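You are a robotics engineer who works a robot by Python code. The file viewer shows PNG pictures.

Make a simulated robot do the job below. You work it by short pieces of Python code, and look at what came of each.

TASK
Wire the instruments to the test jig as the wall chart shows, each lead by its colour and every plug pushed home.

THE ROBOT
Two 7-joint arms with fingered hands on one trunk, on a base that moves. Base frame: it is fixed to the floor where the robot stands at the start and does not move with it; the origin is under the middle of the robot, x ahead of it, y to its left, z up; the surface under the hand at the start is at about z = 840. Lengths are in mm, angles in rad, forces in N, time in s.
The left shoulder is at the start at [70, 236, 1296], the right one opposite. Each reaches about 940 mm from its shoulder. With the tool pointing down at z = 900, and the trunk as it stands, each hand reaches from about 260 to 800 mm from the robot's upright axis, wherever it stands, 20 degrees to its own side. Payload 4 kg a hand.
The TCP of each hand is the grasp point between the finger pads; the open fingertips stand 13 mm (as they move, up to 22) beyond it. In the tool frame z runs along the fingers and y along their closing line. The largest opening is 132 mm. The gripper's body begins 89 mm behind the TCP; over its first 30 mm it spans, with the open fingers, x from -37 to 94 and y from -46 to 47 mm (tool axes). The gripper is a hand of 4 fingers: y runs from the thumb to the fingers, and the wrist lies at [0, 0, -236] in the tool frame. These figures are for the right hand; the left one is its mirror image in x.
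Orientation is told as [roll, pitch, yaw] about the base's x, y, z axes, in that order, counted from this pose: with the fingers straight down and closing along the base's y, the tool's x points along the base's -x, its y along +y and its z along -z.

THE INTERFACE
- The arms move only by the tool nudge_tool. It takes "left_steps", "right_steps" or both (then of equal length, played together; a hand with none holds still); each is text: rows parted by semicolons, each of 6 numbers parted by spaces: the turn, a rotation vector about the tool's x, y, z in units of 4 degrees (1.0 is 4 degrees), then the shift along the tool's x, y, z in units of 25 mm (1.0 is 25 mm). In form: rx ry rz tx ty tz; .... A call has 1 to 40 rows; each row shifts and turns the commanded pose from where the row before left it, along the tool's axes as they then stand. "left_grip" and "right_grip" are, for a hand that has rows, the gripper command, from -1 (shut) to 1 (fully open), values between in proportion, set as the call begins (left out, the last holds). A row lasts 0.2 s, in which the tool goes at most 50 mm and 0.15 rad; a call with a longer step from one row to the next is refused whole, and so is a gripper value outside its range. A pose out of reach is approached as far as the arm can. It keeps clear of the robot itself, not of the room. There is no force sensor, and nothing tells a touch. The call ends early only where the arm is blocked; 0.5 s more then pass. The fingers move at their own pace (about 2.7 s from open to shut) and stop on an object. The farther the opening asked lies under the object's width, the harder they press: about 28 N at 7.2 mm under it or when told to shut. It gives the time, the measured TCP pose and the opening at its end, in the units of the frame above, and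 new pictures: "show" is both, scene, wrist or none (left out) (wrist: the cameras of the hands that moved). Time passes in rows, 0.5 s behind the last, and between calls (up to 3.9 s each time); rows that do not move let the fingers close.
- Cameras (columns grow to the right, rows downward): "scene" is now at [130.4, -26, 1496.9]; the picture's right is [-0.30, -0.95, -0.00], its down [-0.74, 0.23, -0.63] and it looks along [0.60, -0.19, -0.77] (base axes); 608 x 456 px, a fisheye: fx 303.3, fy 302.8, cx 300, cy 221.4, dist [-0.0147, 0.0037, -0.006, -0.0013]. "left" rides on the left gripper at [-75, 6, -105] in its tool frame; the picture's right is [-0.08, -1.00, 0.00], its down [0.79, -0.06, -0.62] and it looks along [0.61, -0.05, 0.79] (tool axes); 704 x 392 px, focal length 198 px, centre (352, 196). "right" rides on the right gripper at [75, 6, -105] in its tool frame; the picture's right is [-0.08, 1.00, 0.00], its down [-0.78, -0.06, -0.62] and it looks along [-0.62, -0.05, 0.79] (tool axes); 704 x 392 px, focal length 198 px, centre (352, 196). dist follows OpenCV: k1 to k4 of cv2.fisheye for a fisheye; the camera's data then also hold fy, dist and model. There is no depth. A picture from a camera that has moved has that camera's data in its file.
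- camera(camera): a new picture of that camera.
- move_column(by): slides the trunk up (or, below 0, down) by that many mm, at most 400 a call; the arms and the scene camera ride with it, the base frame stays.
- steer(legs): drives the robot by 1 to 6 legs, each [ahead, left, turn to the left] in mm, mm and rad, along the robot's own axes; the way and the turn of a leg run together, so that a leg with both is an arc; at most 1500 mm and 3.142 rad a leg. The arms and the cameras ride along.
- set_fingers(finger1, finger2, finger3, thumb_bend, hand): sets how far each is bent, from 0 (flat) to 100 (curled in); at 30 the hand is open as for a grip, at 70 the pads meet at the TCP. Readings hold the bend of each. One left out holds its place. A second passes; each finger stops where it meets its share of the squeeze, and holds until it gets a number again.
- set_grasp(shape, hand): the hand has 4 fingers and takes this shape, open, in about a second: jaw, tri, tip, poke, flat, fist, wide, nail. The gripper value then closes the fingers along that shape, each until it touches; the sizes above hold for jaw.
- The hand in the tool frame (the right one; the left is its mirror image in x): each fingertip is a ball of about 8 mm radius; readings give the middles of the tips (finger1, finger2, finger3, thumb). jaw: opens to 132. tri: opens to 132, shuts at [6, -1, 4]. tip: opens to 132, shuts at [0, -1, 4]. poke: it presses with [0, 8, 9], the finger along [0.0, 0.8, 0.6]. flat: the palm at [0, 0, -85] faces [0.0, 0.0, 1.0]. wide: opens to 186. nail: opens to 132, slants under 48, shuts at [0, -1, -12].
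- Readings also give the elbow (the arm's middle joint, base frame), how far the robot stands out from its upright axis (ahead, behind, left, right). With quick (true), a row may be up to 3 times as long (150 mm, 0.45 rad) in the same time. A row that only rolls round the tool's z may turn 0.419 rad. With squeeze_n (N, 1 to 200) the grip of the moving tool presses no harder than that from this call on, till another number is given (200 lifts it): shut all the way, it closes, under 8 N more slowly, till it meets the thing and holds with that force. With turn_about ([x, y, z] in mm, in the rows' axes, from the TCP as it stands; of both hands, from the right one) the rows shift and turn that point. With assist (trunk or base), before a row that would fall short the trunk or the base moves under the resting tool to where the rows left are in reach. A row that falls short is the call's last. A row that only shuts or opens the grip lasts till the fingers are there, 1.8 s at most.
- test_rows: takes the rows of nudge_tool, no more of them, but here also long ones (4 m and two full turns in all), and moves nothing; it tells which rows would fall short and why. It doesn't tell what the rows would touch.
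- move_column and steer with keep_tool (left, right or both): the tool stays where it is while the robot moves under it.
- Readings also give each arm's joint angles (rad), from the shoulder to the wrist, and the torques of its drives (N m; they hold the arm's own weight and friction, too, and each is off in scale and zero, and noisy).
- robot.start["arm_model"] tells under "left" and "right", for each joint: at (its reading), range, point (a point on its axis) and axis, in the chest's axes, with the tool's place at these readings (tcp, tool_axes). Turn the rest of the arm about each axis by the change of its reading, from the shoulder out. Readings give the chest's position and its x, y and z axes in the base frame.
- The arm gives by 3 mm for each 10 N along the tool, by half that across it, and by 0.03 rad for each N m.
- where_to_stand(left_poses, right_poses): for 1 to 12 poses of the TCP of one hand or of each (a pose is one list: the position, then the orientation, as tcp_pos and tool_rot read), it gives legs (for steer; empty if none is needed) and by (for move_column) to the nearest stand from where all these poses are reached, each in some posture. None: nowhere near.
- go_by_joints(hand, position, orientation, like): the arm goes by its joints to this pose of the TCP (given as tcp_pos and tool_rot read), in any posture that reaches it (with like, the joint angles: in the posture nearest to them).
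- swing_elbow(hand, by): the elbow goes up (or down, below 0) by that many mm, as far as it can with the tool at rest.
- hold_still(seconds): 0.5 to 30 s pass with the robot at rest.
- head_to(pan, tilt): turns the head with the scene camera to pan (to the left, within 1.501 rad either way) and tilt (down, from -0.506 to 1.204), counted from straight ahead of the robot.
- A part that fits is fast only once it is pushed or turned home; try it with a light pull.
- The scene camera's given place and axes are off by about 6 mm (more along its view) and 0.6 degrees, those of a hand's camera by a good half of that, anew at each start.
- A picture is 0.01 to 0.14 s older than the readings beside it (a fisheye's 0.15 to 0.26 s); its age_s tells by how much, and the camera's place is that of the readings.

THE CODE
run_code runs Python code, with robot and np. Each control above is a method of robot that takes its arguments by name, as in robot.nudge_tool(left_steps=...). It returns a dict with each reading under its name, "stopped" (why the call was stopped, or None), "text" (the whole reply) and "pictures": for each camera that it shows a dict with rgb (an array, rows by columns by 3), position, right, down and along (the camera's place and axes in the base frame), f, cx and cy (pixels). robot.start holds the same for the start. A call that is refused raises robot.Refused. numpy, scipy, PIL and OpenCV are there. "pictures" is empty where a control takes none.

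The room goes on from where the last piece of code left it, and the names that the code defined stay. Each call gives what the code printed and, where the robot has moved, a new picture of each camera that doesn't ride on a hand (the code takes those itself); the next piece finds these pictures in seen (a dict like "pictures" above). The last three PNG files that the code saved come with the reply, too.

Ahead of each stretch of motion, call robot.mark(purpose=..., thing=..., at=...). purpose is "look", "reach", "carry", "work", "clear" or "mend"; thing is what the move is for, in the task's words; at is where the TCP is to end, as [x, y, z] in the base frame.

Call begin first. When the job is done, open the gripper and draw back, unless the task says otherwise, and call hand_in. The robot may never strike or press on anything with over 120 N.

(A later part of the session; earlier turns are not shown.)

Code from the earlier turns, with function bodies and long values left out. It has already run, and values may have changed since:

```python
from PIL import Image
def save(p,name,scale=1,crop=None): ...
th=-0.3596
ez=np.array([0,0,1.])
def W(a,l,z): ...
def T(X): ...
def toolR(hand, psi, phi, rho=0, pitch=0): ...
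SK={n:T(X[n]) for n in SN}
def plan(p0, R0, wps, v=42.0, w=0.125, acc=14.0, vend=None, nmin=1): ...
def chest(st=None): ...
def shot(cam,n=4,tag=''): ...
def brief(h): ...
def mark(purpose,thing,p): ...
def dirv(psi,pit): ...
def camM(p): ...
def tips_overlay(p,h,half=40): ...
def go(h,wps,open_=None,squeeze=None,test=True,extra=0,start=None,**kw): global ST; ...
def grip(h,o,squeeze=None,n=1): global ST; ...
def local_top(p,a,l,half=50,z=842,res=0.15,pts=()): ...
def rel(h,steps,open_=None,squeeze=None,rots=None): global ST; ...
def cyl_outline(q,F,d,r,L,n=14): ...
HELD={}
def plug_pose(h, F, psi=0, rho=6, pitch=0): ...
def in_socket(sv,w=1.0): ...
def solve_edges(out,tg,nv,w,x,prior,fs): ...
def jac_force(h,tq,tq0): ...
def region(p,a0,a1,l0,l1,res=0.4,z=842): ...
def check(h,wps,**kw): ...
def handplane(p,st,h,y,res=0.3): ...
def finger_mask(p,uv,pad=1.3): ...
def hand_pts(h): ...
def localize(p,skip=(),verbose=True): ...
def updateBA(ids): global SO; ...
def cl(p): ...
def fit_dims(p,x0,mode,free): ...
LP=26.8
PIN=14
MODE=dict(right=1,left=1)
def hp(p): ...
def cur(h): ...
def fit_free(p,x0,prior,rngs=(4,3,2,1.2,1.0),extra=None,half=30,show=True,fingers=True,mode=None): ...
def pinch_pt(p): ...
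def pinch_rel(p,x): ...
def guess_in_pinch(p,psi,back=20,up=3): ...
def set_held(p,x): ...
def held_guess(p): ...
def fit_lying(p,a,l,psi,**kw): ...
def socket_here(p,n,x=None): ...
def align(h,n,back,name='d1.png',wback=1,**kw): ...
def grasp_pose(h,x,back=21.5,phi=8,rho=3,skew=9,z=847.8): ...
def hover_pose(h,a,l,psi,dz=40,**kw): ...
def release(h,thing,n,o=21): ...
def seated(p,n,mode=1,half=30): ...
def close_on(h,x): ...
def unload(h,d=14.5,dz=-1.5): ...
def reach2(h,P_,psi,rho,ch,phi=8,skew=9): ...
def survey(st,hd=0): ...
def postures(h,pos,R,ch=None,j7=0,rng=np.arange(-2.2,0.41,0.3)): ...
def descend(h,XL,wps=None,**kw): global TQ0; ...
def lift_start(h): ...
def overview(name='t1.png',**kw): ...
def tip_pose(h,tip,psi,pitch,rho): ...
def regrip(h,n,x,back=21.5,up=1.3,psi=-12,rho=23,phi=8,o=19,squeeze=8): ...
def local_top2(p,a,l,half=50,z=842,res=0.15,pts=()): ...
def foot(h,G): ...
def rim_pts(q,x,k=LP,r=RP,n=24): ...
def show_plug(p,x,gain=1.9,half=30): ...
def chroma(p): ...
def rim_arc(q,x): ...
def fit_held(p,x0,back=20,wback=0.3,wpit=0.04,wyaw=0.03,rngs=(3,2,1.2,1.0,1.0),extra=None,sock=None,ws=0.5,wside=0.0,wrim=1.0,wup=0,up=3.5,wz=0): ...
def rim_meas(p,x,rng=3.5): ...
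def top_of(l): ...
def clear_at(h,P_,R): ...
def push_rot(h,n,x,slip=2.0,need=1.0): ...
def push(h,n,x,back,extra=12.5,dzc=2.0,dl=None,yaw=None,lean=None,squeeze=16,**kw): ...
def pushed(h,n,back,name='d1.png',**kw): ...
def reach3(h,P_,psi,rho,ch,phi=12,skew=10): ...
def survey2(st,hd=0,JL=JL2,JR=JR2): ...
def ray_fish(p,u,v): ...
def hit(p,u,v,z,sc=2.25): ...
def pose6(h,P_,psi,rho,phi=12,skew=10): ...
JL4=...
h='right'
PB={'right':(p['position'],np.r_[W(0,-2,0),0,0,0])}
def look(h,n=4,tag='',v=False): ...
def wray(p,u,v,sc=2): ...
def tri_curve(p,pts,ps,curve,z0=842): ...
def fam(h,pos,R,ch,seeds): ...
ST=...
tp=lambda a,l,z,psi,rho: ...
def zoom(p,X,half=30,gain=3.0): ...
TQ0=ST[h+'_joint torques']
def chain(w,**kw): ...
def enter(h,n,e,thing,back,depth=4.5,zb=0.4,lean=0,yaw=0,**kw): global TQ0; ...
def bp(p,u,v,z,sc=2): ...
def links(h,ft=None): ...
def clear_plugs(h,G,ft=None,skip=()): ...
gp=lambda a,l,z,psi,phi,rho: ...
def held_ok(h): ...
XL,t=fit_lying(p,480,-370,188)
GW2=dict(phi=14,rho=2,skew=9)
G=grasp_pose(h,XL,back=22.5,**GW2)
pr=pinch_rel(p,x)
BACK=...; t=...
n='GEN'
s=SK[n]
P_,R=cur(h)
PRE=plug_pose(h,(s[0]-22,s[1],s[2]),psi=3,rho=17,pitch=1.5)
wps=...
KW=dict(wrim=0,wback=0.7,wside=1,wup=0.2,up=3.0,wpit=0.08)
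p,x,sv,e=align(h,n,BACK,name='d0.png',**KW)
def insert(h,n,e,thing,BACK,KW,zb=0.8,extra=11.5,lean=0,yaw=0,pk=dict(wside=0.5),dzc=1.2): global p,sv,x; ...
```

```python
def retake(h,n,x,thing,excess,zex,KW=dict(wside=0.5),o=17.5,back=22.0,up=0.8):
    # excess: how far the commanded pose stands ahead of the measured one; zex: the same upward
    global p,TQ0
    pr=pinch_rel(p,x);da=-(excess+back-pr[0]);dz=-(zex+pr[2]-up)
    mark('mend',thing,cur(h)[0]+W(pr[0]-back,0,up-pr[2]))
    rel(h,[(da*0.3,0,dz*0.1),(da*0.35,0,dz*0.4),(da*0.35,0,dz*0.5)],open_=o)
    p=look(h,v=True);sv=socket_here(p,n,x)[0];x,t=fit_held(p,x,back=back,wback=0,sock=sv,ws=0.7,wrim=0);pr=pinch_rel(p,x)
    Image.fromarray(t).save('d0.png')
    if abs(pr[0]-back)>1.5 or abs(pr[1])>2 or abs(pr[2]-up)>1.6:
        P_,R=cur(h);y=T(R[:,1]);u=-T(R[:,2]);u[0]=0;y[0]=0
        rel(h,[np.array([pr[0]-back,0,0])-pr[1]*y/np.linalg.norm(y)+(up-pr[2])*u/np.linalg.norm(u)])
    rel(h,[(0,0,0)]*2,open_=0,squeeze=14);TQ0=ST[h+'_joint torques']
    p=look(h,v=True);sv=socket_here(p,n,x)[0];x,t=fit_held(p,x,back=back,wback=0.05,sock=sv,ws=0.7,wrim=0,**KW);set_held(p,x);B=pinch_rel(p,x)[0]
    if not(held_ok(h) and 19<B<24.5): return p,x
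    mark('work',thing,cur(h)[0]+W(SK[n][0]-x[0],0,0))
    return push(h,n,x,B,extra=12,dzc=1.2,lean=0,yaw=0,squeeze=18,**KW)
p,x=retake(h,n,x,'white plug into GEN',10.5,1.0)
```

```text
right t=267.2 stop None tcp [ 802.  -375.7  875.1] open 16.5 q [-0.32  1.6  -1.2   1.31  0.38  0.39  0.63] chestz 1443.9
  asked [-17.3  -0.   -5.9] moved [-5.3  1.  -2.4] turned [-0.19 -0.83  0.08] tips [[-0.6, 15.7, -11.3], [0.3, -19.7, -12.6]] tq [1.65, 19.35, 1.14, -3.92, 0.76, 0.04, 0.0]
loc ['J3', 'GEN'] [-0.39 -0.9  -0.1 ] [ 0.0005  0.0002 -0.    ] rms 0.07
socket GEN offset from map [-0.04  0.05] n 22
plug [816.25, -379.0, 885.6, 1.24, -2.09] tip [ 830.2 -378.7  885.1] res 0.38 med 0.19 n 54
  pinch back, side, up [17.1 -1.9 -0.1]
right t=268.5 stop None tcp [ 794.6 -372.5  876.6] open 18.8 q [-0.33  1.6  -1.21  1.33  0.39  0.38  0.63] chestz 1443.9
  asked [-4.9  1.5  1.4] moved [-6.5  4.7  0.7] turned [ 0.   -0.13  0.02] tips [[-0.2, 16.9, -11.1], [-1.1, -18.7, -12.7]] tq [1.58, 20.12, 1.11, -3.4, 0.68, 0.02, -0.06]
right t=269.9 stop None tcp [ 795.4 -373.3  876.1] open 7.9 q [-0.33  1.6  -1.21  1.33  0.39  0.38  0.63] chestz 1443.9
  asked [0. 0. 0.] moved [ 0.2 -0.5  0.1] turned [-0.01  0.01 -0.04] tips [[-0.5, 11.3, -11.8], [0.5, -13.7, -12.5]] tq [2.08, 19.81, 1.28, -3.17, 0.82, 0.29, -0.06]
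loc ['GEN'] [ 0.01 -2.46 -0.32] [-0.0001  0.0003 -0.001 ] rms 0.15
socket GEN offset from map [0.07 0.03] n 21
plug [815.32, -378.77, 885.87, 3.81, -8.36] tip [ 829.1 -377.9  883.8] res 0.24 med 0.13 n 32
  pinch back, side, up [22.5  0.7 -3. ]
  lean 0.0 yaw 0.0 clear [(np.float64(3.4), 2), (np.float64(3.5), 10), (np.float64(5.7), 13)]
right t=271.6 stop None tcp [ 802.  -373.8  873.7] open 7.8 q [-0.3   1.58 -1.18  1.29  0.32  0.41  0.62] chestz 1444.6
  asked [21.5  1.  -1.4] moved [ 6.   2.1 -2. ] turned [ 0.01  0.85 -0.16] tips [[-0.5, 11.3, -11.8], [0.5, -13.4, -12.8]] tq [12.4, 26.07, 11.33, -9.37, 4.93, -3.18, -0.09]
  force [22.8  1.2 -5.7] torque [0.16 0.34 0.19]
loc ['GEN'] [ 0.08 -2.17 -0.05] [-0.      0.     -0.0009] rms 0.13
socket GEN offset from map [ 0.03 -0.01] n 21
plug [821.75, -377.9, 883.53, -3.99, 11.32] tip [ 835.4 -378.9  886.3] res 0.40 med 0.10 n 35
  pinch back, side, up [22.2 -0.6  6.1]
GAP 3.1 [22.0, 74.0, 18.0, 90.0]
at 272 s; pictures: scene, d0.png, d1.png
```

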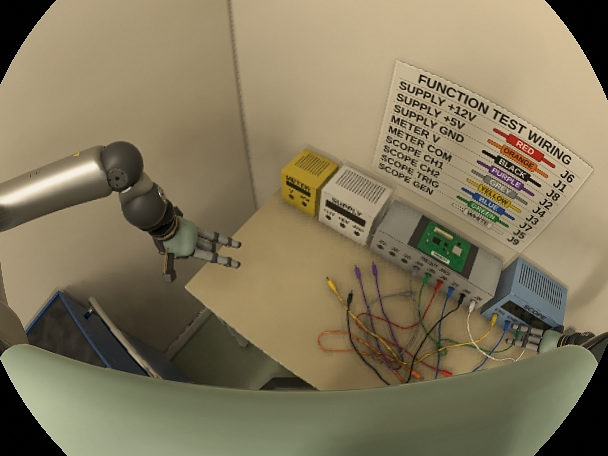

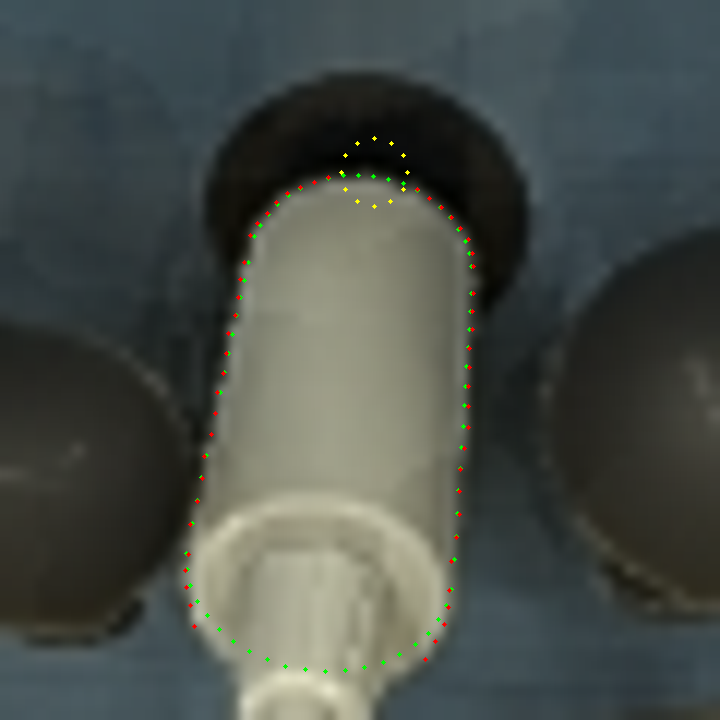

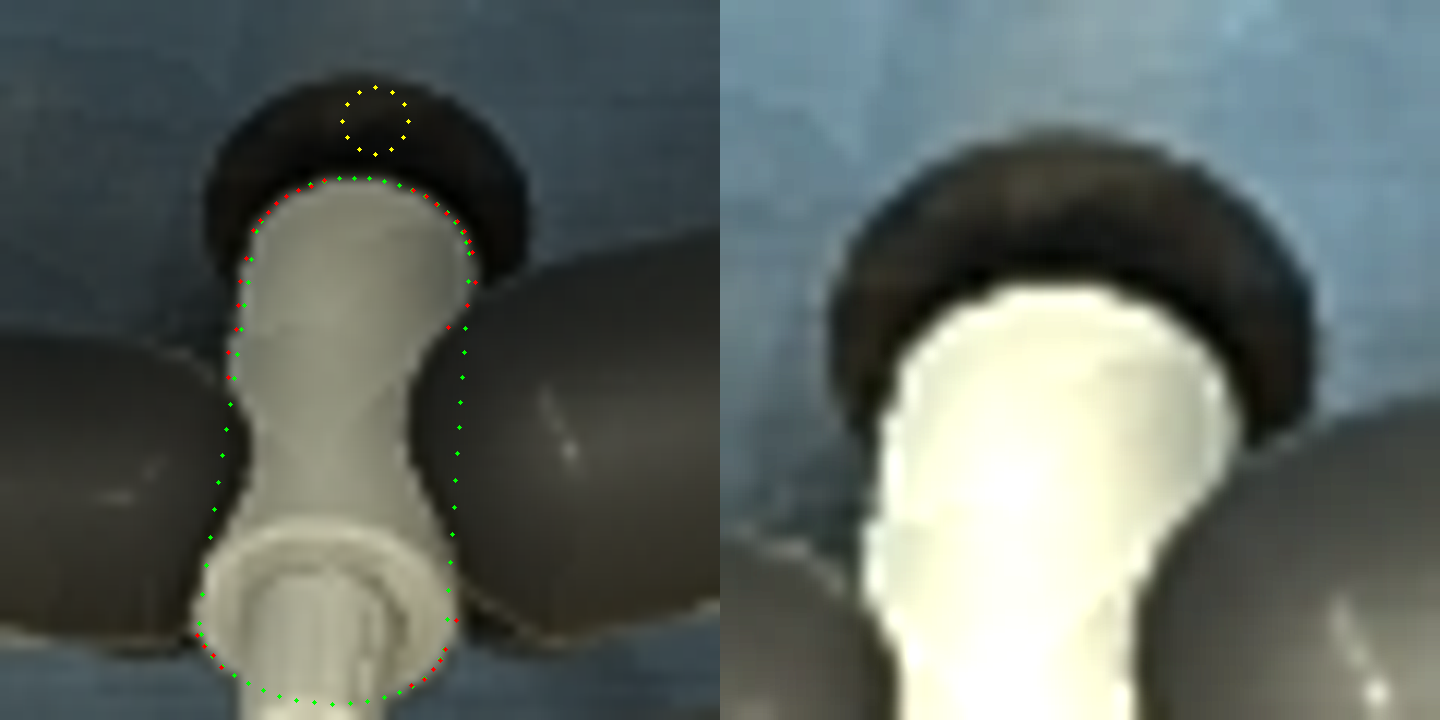

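```python
rel(h,[(0,-0.5,1.8),(0,-0.4,1.6),(0,-0.3,1.4)])
print('  force',jac_force(h,ST[h+'_joint torques'],TQ0)[0])
p,x=pushed(h,n,23,wside=0.5,wup=0.3,up=3)
```

```text
right t=272.5 stop None tcp [ 805.7 -372.7  876. ] open 6.8 q [-0.3   1.59 -1.18  1.29  0.32  0.42  0.63] chestz 1445.0
  asked [-0.  -1.2  4.8] moved [4.8 1.7 1.4] turned [0.16 0.03 0.12] tips [[-0.5, 11.3, -11.8], [0.5, -13.4, -12.8]] tq [10.29, 26.67, 9.3, -8.35, 4.32, -2.27, -0.18]
  force [16.8  0.6  0.9]
loc none
socket GEN offset from map [ 1.4  -0.86] n 10
plug [824.88, -376.77, 883.43, -1.51, 5.38] tip [ 838.8 -377.1  884.7] res 0.31 med 0.11 n 32
  pinch back, side, up [21.3 -0.3  4.8]
GAP -0.0 [22.0, 74.0, 18.0, 90.0]
at 272 s; pictures: scene, d1.png
```

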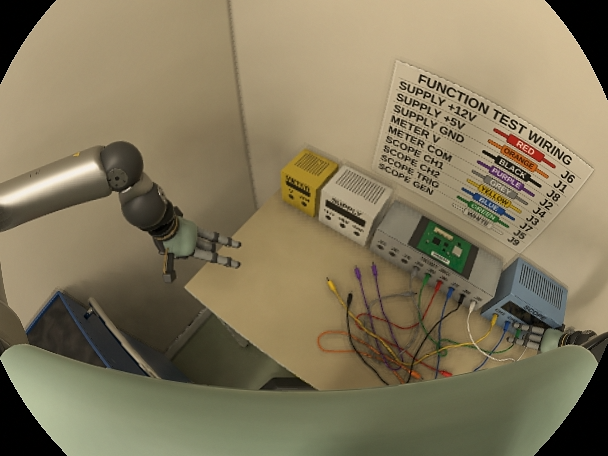

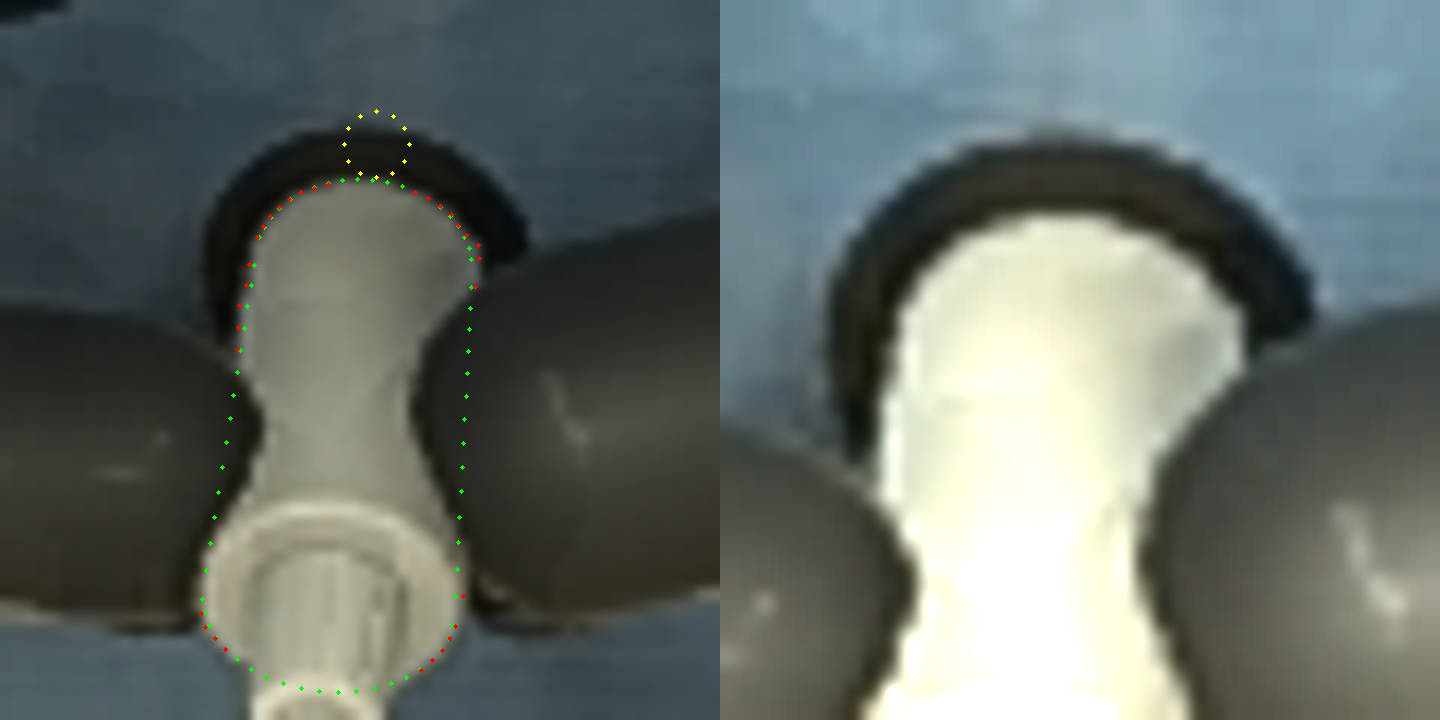

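```python
rel(h,[(2,0,1.0),(0.5,0,0.2),(0,0,0),(-7.5,0,-1),(-8,0,-1)])
print('  force',jac_force(h,ST[h+'_joint torques'],TQ0)[0])
p,x=pushed(h,n,23,wside=0.5,wup=0.3,up=3)
assert SK[n][0]-x[0]<0.6
release(h,'white plug in GEN',n,o=21)
survey2((231,57,1420),0,JL4,[]);survey2((231,57,1400),3,JL4,[]);survey2((240,57,1380),5,JL4,[])
```

```text
right t=273.8 stop None tcp [ 806.7 -374.2  878. ] open 6.0 q [-0.32  1.6  -1.19  1.31  0.36  0.39  0.63] chestz 1444.0
  asked [-13.    0.   -0.8] moved [-0.3  1.6  1.4] turned [-0.17 -0.78  0.11] tips [[-0.4, 9.6, -11.8], [-0.2, -14.1, -11.2]] tq [3.53, 18.6, 2.58, -2.28, 1.29, 0.88, -0.14]
  force [ 1.3  2.9 -1.7]
loc none
socket GEN offset from map [ 1.88 -1.24] n 10
plug [824.99, -376.21, 883.06, -1.36, 3.5] tip [ 839.  -376.5  883.9] res 0.35 med 0.19 n 30
  pinch back, side, up [21.9 -0.8  4.9]
GAP -0.1 [22.0, 74.0, 18.0, 88.0]
right t=275.7 stop None tcp [ 803.7 -371.4  878.4] open 21.7 q [-0.32  1.6  -1.19  1.32  0.36  0.39  0.63] chestz 1444.7
  asked [0. 0. 0.] moved [-0.2  2.1  1.4] turned [0.05 0.   0.15] tips [[-0.5, 18.0, -11.3], [-0.3, -20.6, -13.4]] tq [2.18, 20.25, 1.36, -3.65, 0.65, 0.1, -0.04]
(231, 57, 1420) 0
  left J3:ok(1.18) J2:ok(1.21) J1:ok(1.23) GND:ok(1.28) P12:ok(1.12) COM:ok(1.08) V:ok(0.68) or2:ok(1.50) rd2:ok(0.89) pu1:ok(1.49)
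  right 
(231, 57, 1400) 3
  left J3:ok(1.17) J2:ok(1.20) J1:ok(1.21) GND:ok(1.27) P12:ok(1.11) COM:ok(1.08) V:ok(0.69) or2:ok(1.51) rd2:ok(0.87) pu1:ok(1.49)
  right 
(240, 57, 1380) 5
  left J3:ok(1.22) J2:ok(1.25) J1:ok(1.27) GND:ok(1.32) P12:ok(1.16) COM:ok(1.12) V:ok(0.76) or2:ok(1.56) rd2:FAIL0 pu1:ok(1.53)
  right
at 276 s; pictures: scene, d1.png
```

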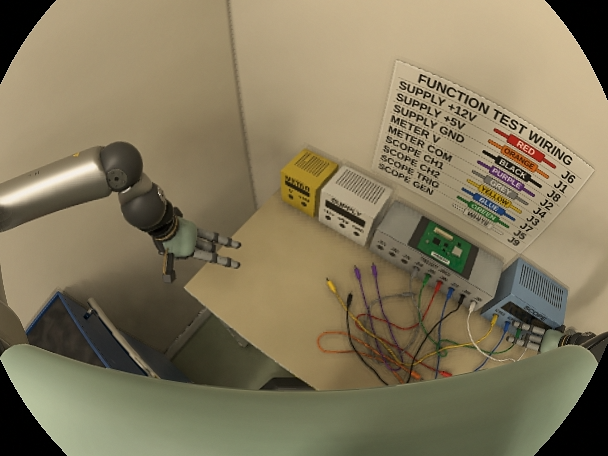

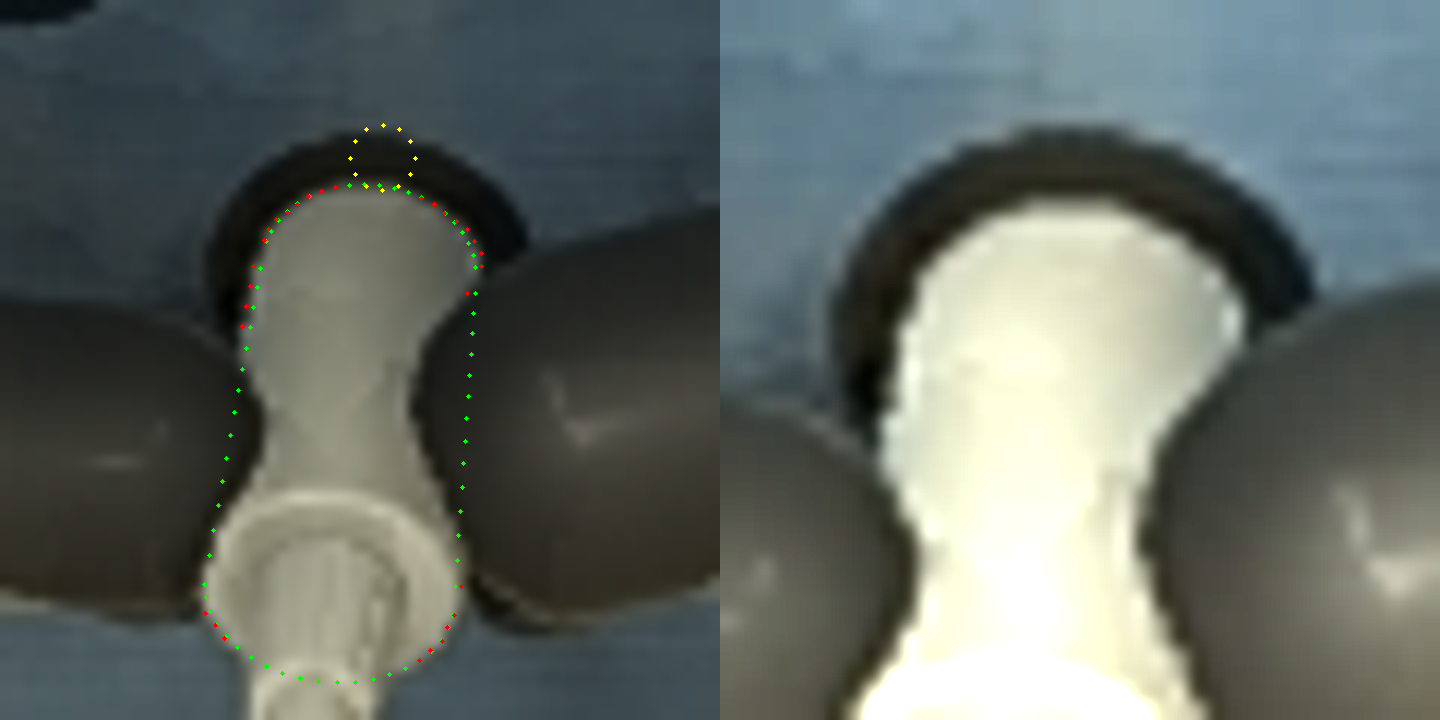

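```python
P_,R=cur(h);PK=(W(650,-310,1050),toolR(h,20,8,5))
wps=[(P_+W(-14,-4,26),R),(P_+W(-60,5,85),R),PK];check(h,wps)
mark('clear','white plug in GEN',PK[0])
go(h,wps,v=45,acc=15)
pr_=look(h,v=True);save(pr_,'r1.png',2)
mark('reach','yellow plug',W(657,240,838))
ST=robot.steer(legs=[[0,0,-0.622]]);print(ST['stopped'],ST['robot x, y, heading'],ST['time_s'],np.round(T(chest()[0]),1),np.degrees(ST['robot x, y, heading'][2]-th))
brief('left');brief('right');PB.clear()
ps=overview()
h='left';p=look(h,v=True);save(p,'l1.png',2)
```

```text
clearance panel 9.0 (0, 10) of 9 bench 38.3
right t=277.9 stop None tcp [ 647.8 -309.2 1051.6] open 21.7 q [-0.55  2.3  -1.4   2.26  0.58  0.01  0.4 ] chestz 1445.9
  rows 8 err [-1.   1.2  0.3] [-0.0001  0.0002 -0.0008] tips [[-0.5, 18.0, -11.3], [-0.3, -20.6, -13.4]]
loc none
None [234.9, -23.5, -0.354] 280.1 [ 230.4   56.6 1444.5] 0.32085636527326067
left t=280.1 stop None tcp [ 664.3  286.1 1050.3] open 22.1 q [ 1.42  0.98 -1.69  2.17 -1.29 -0.3   1.15] chestz 1444.5
right t=280.1 stop None tcp [ 356.8 -486.5 1051.5] open 21.7 q [-0.55  2.3  -1.4   2.26  0.58  0.01  0.4 ] chestz 1444.5
loc ['V', 'COM', 'P5', 'GND', 'J1'] [ 1.71  0.02 -0.52] [ 0.0007 -0.0014 -0.0001] rms 0.76
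at 280 s; pictures: scene, r1.png, t1.png, l1.png
```

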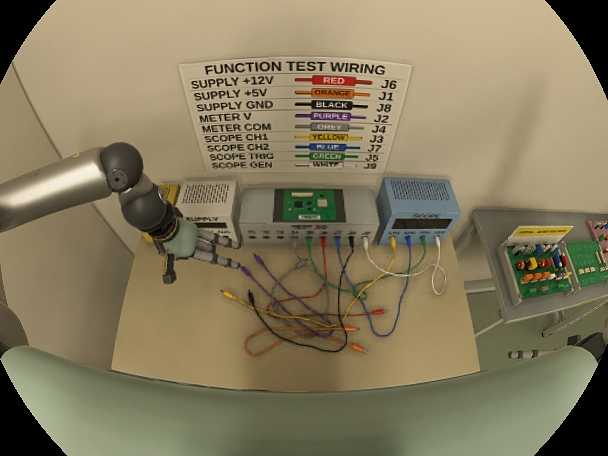

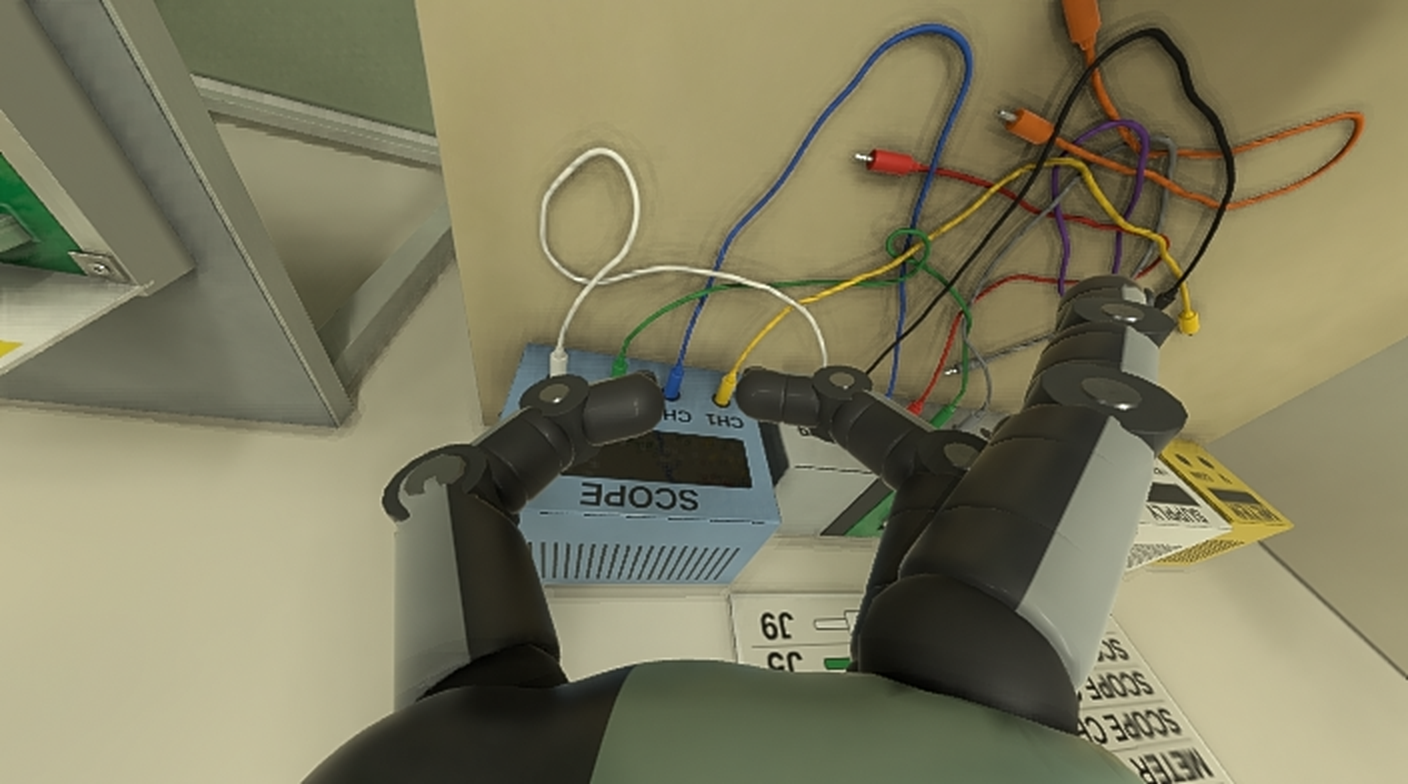

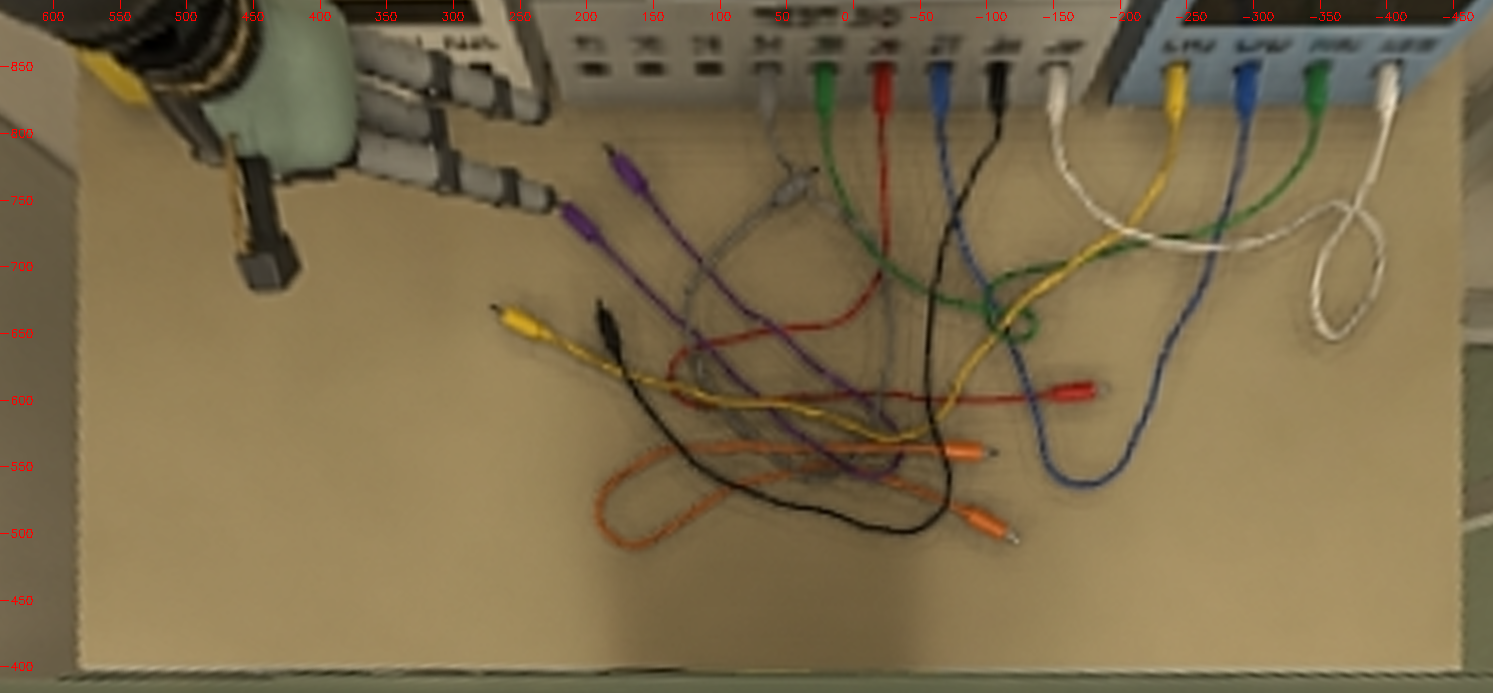

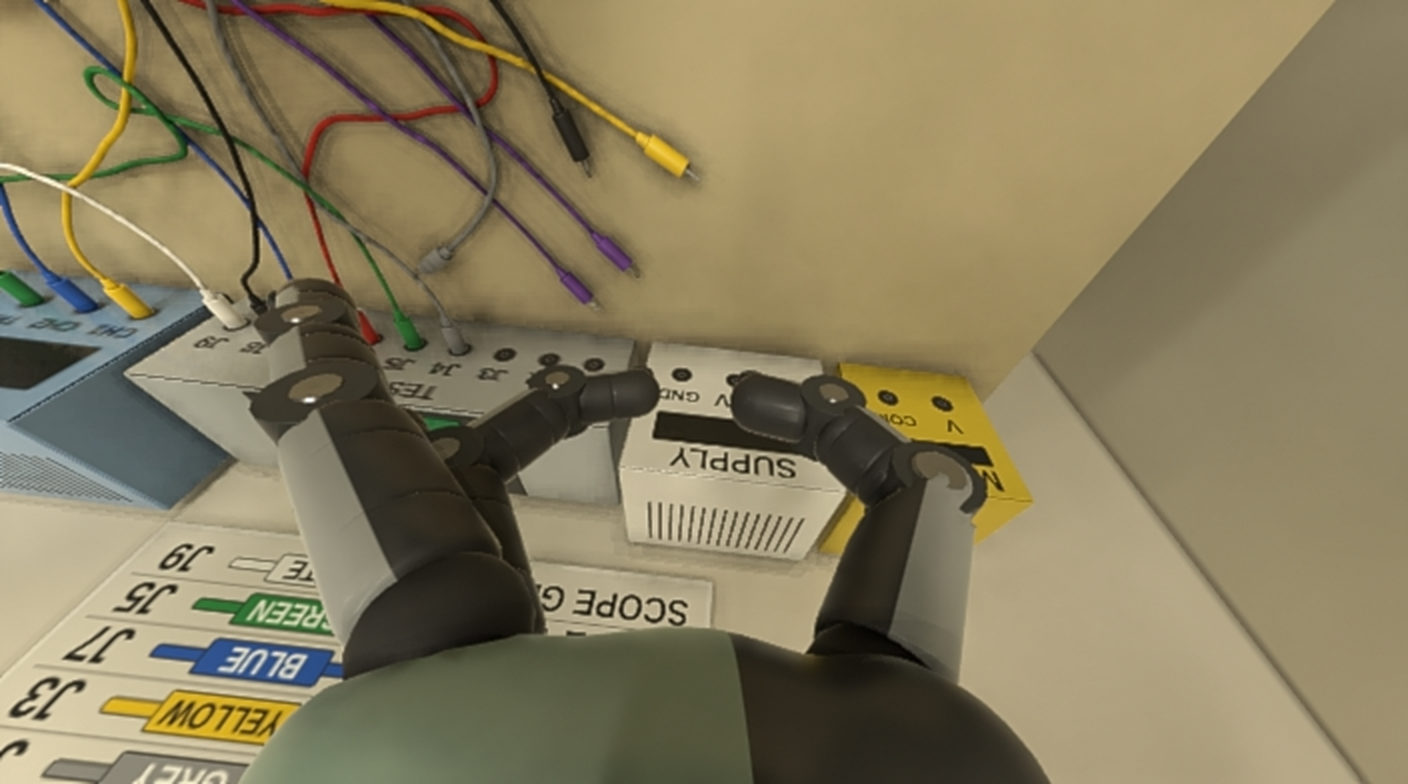

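```python
ps=shot('scene',16)
A=local_top(ps,745,60,half=80,res=0.22,z=846);B=local_top2(p,745,60,half=80,res=0.22,z=846)
Image.fromarray(np.hstack([A,B])).save('t1.png')
FTL=[[-22.6,101,-11],[0,18,-11],[22.9,101,-11],[0,-20,-12.5]]
xg=[767,31,846.2,-52,0]
for sk in (0,4,8):
    for bk in (21.5,45):
        G=grasp_pose(h,xg,phi=13,rho=3.5,skew=sk,back=bk)
        print(sk,bk,[float(min([d for _,d,_ in clear_plugs(h,(G[0]+dz*ez,G[1]),FTL)]+[99])) for dz in (0,10,20,30,40,50)],[(round(float(a),1),i) for a,i in clear_at(h,*G)[:2]])
```

```text
0 21.5 [11.5, 6.8, 2.6, -2.5, -4.0, 1.7] [(13.8, 14), (28.8, 13)]
0 45 [99.0, 99.0, 22.5, 19.7, 19.2, 21.4] [(28.3, 14), (43.3, 13)]
4 21.5 [8.8, 3.8, -0.2, -4.8, -6.6, 0.0] [(10.7, 14), (26.9, 13)]
4 45 [99.0, 23.2, 19.5, 16.8, 16.3, 18.7] [(25.1, 14), (41.4, 13)]
8 21.5 [6.0, 0.9, -3.4, -6.9, -9.1, -1.2] [(7.8, 14), (25.2, 13)]
8 45 [24.3, 20.1, 16.6, 14.0, 13.4, 16.1] [(22.2, 14), (39.7, 13)]
at 280 s; pictures: t1.png
```

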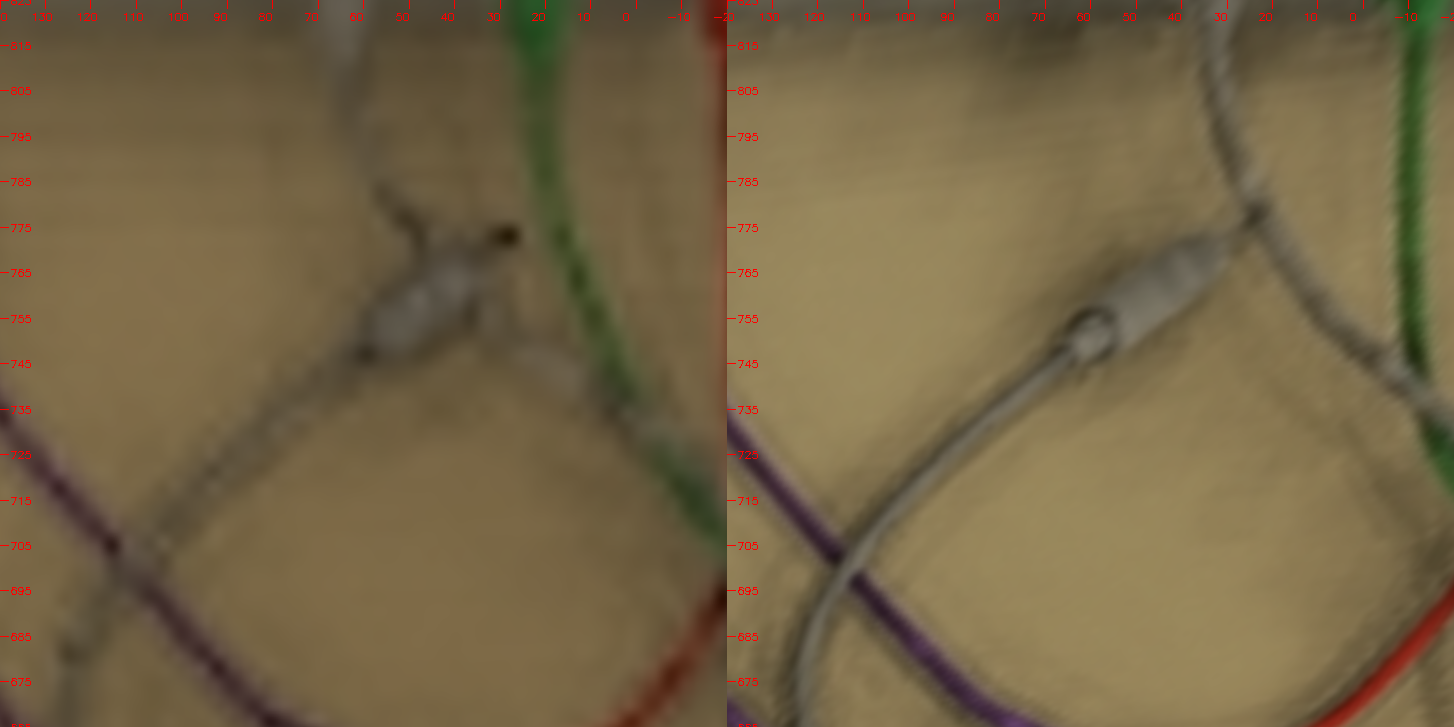

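```python
GG=dict(phi=13,rho=3.5,skew=4);xg=np.array([767,33,846.2,-55,0])
G=grasp_pose(h,xg,back=42,**GG);H=(G[0]+36*ez,G[1])
wps=[(H[0]+W(-18,45,55),toolR(h,-45,12,4)),H];check(h,wps)
mark('reach','grey plug',grasp_pose(h,xg,**GG)[0])
go(h,wps,v=45,acc=14)
MODE[h]=1;CG=4;LUM=0
p=look(h,v=True);c=T(W(*xg[:3])-LP/2*dirv(xg[3],0));XL,t=fit_lying(p,c[0],c[1],xg[3])
save(p,'l1.png',2);Image.fromarray(np.hstack([t,show_plug(p,XL,2.0)])).save('d1.png')
```

```text
clearance panel 18.9 (10, 14) of 11 bench 33.4
left t=282.9 stop None tcp [742.8  66.6 872.4] open 22.1 q [ 1.21  0.29 -1.89  1.35 -0.85 -0.19 -0.02] chestz 1442.5
  rows 11 err [-1.7  0.2  0.3] [-0.0037 -0.0013  0.001 ] tips [[-0.2, 19.7, -11.1], [-0.5, -21.1, -12.9]]
loc ['J1', 'J2', 'J3'] [1.05 2.09 0.07] [-0.001  -0.0004  0.0013] rms 0.51
plug [767.31, 36.51, 846.2, -52.86, 0.0] tip [775.8  25.4 846.2] res 0.25 med 0.09 n 53
at 283 s; pictures: scene, l1.png, d1.png
```

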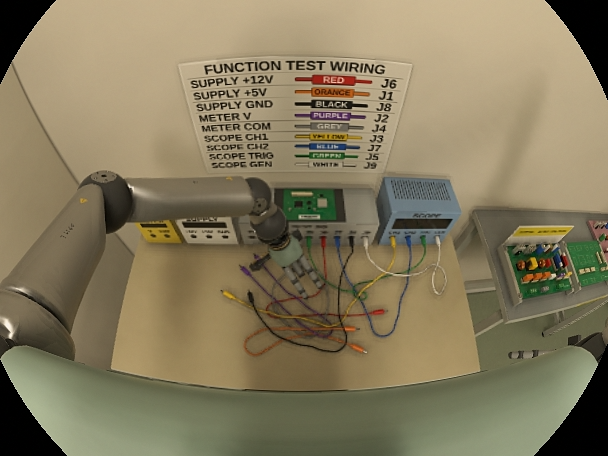

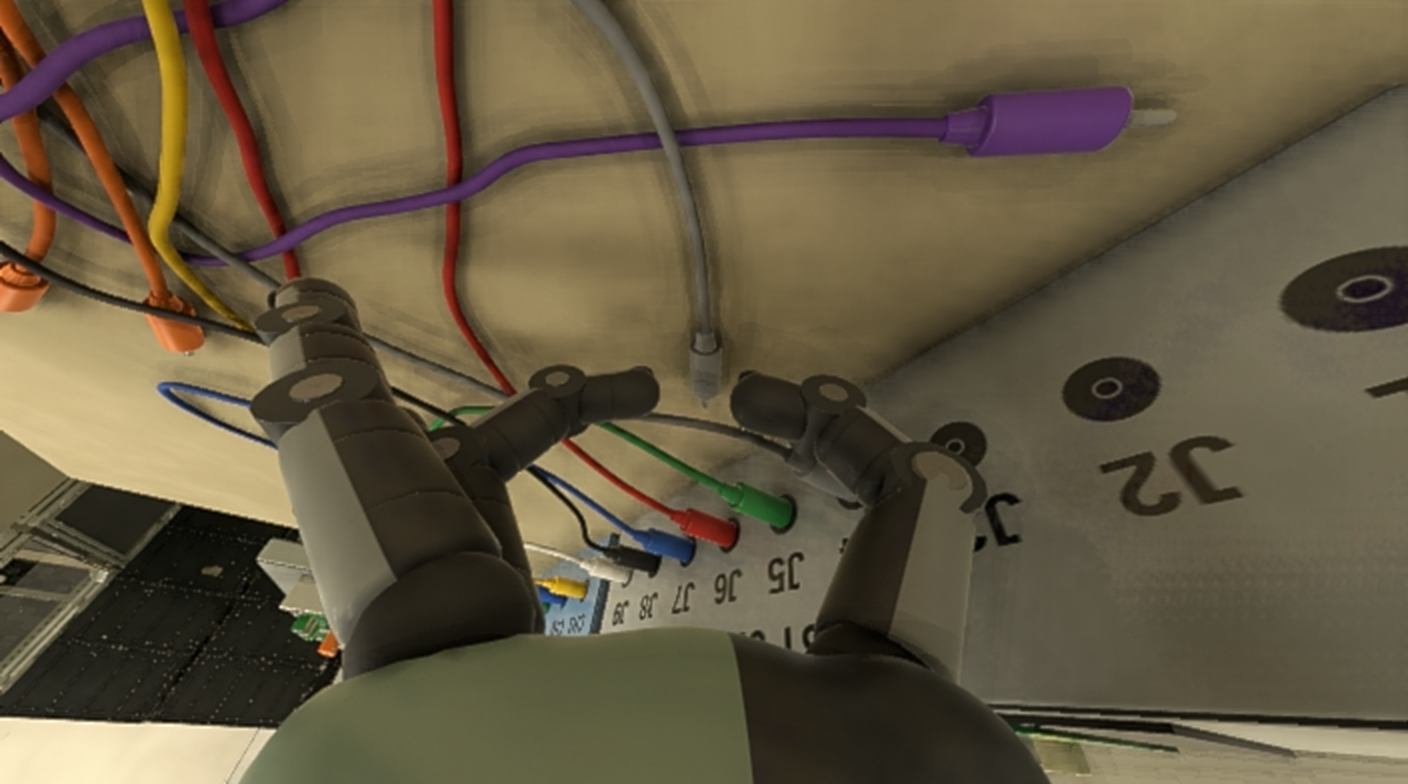

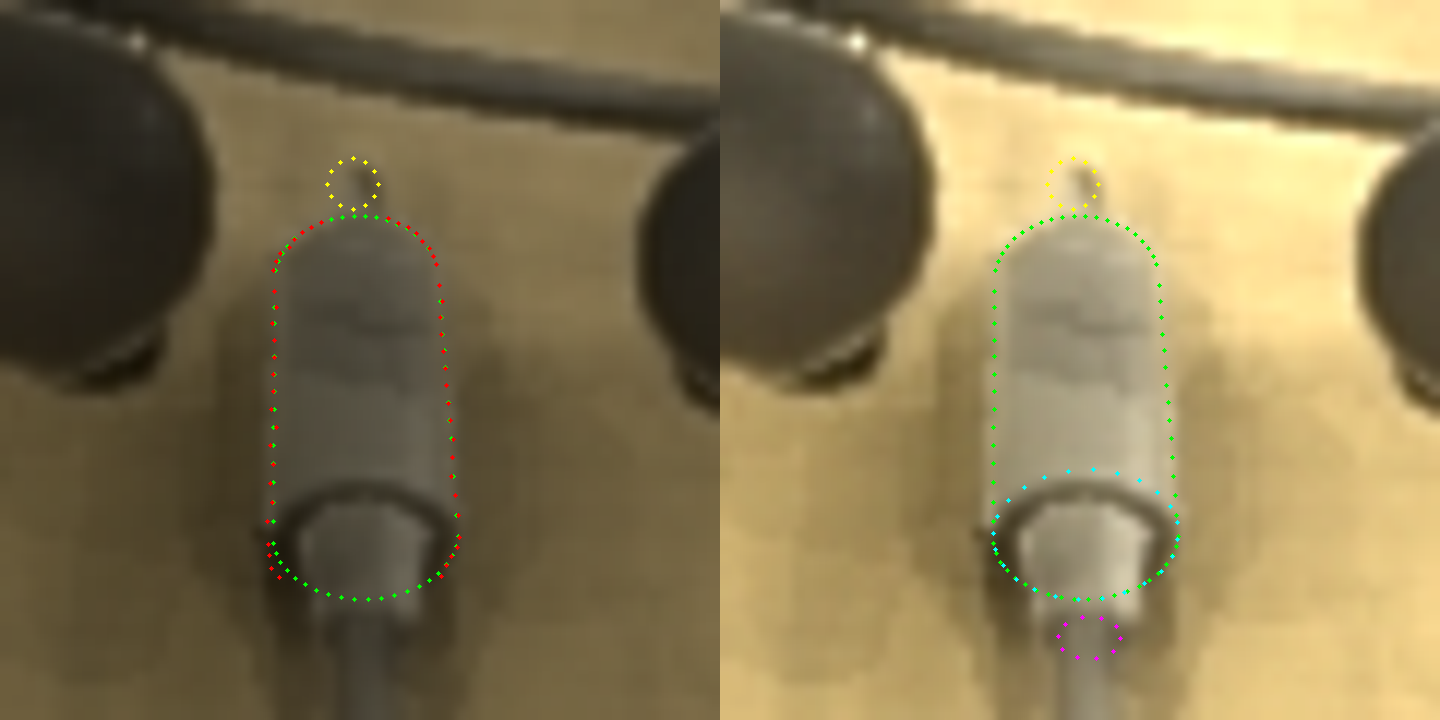

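```python
GG=dict(phi=11.5,rho=5,skew=7)
G=grasp_pose(h,XL,back=21.5,**GG);G1=grasp_pose(h,XL,back=38,**GG);G2=grasp_pose(h,XL,back=28,**GG)
w=[(G1[0]+14*ez,G1[1]),(G2[0]+3.5*ez,G2[1])]
print([float(min([d for _,d,_ in clear_plugs(h,q_,FTL)]+[99])) for q_ in plan(*cur(h),w+[G],v=8)])
p,x,t=descend(h,XL,wps=w,back=21.5,**GG)
pr=pinch_rel(p,x)
if abs(pr[1])<3.5 and 19.3<pr[0]<24 and pr[2]<5:
    rel(h,[(0,0,0)]*4,open_=0,squeeze=5)
    p=look(h);x[4]=0;x,t=fit_held(p,x,back=21,wback=0,wside=1,wz=3,wrim=0,wpit=1);set_held(p,x);BACK=pinch_rel(p,x)[0]
Image.fromarray(np.hstack([t,show_plug(p,x,2.2)])).save('d1.png');save(p,'l1.png',2)
```

```text
[15.7, 16.9, 18.1, 16.8, 14.1, 11.4]
  clearance panel 5.8 (2, 14) of 3 bench -3.6
left t=284.3 stop None tcp [753.   51.1 838.1] open 22.3 q [ 1.15  0.16 -1.91  1.12 -0.84 -0.1  -0.1 ] chestz 1443.7
  rows 5 err [-1.8 -0.6  2.4] [ 0.0071 -0.0033 -0.0002] tips [[-0.2, 19.7, -11.1], [-0.3, -18.7, -13.9]]
  force [ 0.5 -1.5 -3.1]
loc ['J2', 'J3'] [ 0.77  2.03 -1.09] [-0.0042  0.0003  0.0025] rms 0.39
plug [767.21, 36.27, 846.2, -54.07, 0.0] tip [775.4  24.9 846.2] res 0.25 med 0.15 n 40
  pinch [23.4  2.   4.2]
left t=286.2 stop None tcp [752.6  50.4 838.6] open 8.1 q [ 1.16  0.16 -1.91  1.1  -0.84 -0.08 -0.1 ] chestz 1443.6
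  asked [0. 0. 0.] moved [-0.8 -3.2  0.6] turned [-0.09  0.69 -0.45] tips [[-0.5, 10.4, -11.0], [-0.5, -16.4, -13.4]] tq [16.12, -1.31, 6.76, 1.68, 0.3, -0.29, -0.11]
plug [767.31, 36.26, 846.2, -55.95, 0.0] tip [775.2  24.7 846.2] res 0.24 med 0.04 n 23
  pinch back, side, up [22.1  0.   4.3]
at 286 s; pictures: scene, d1.png, l1.png
```

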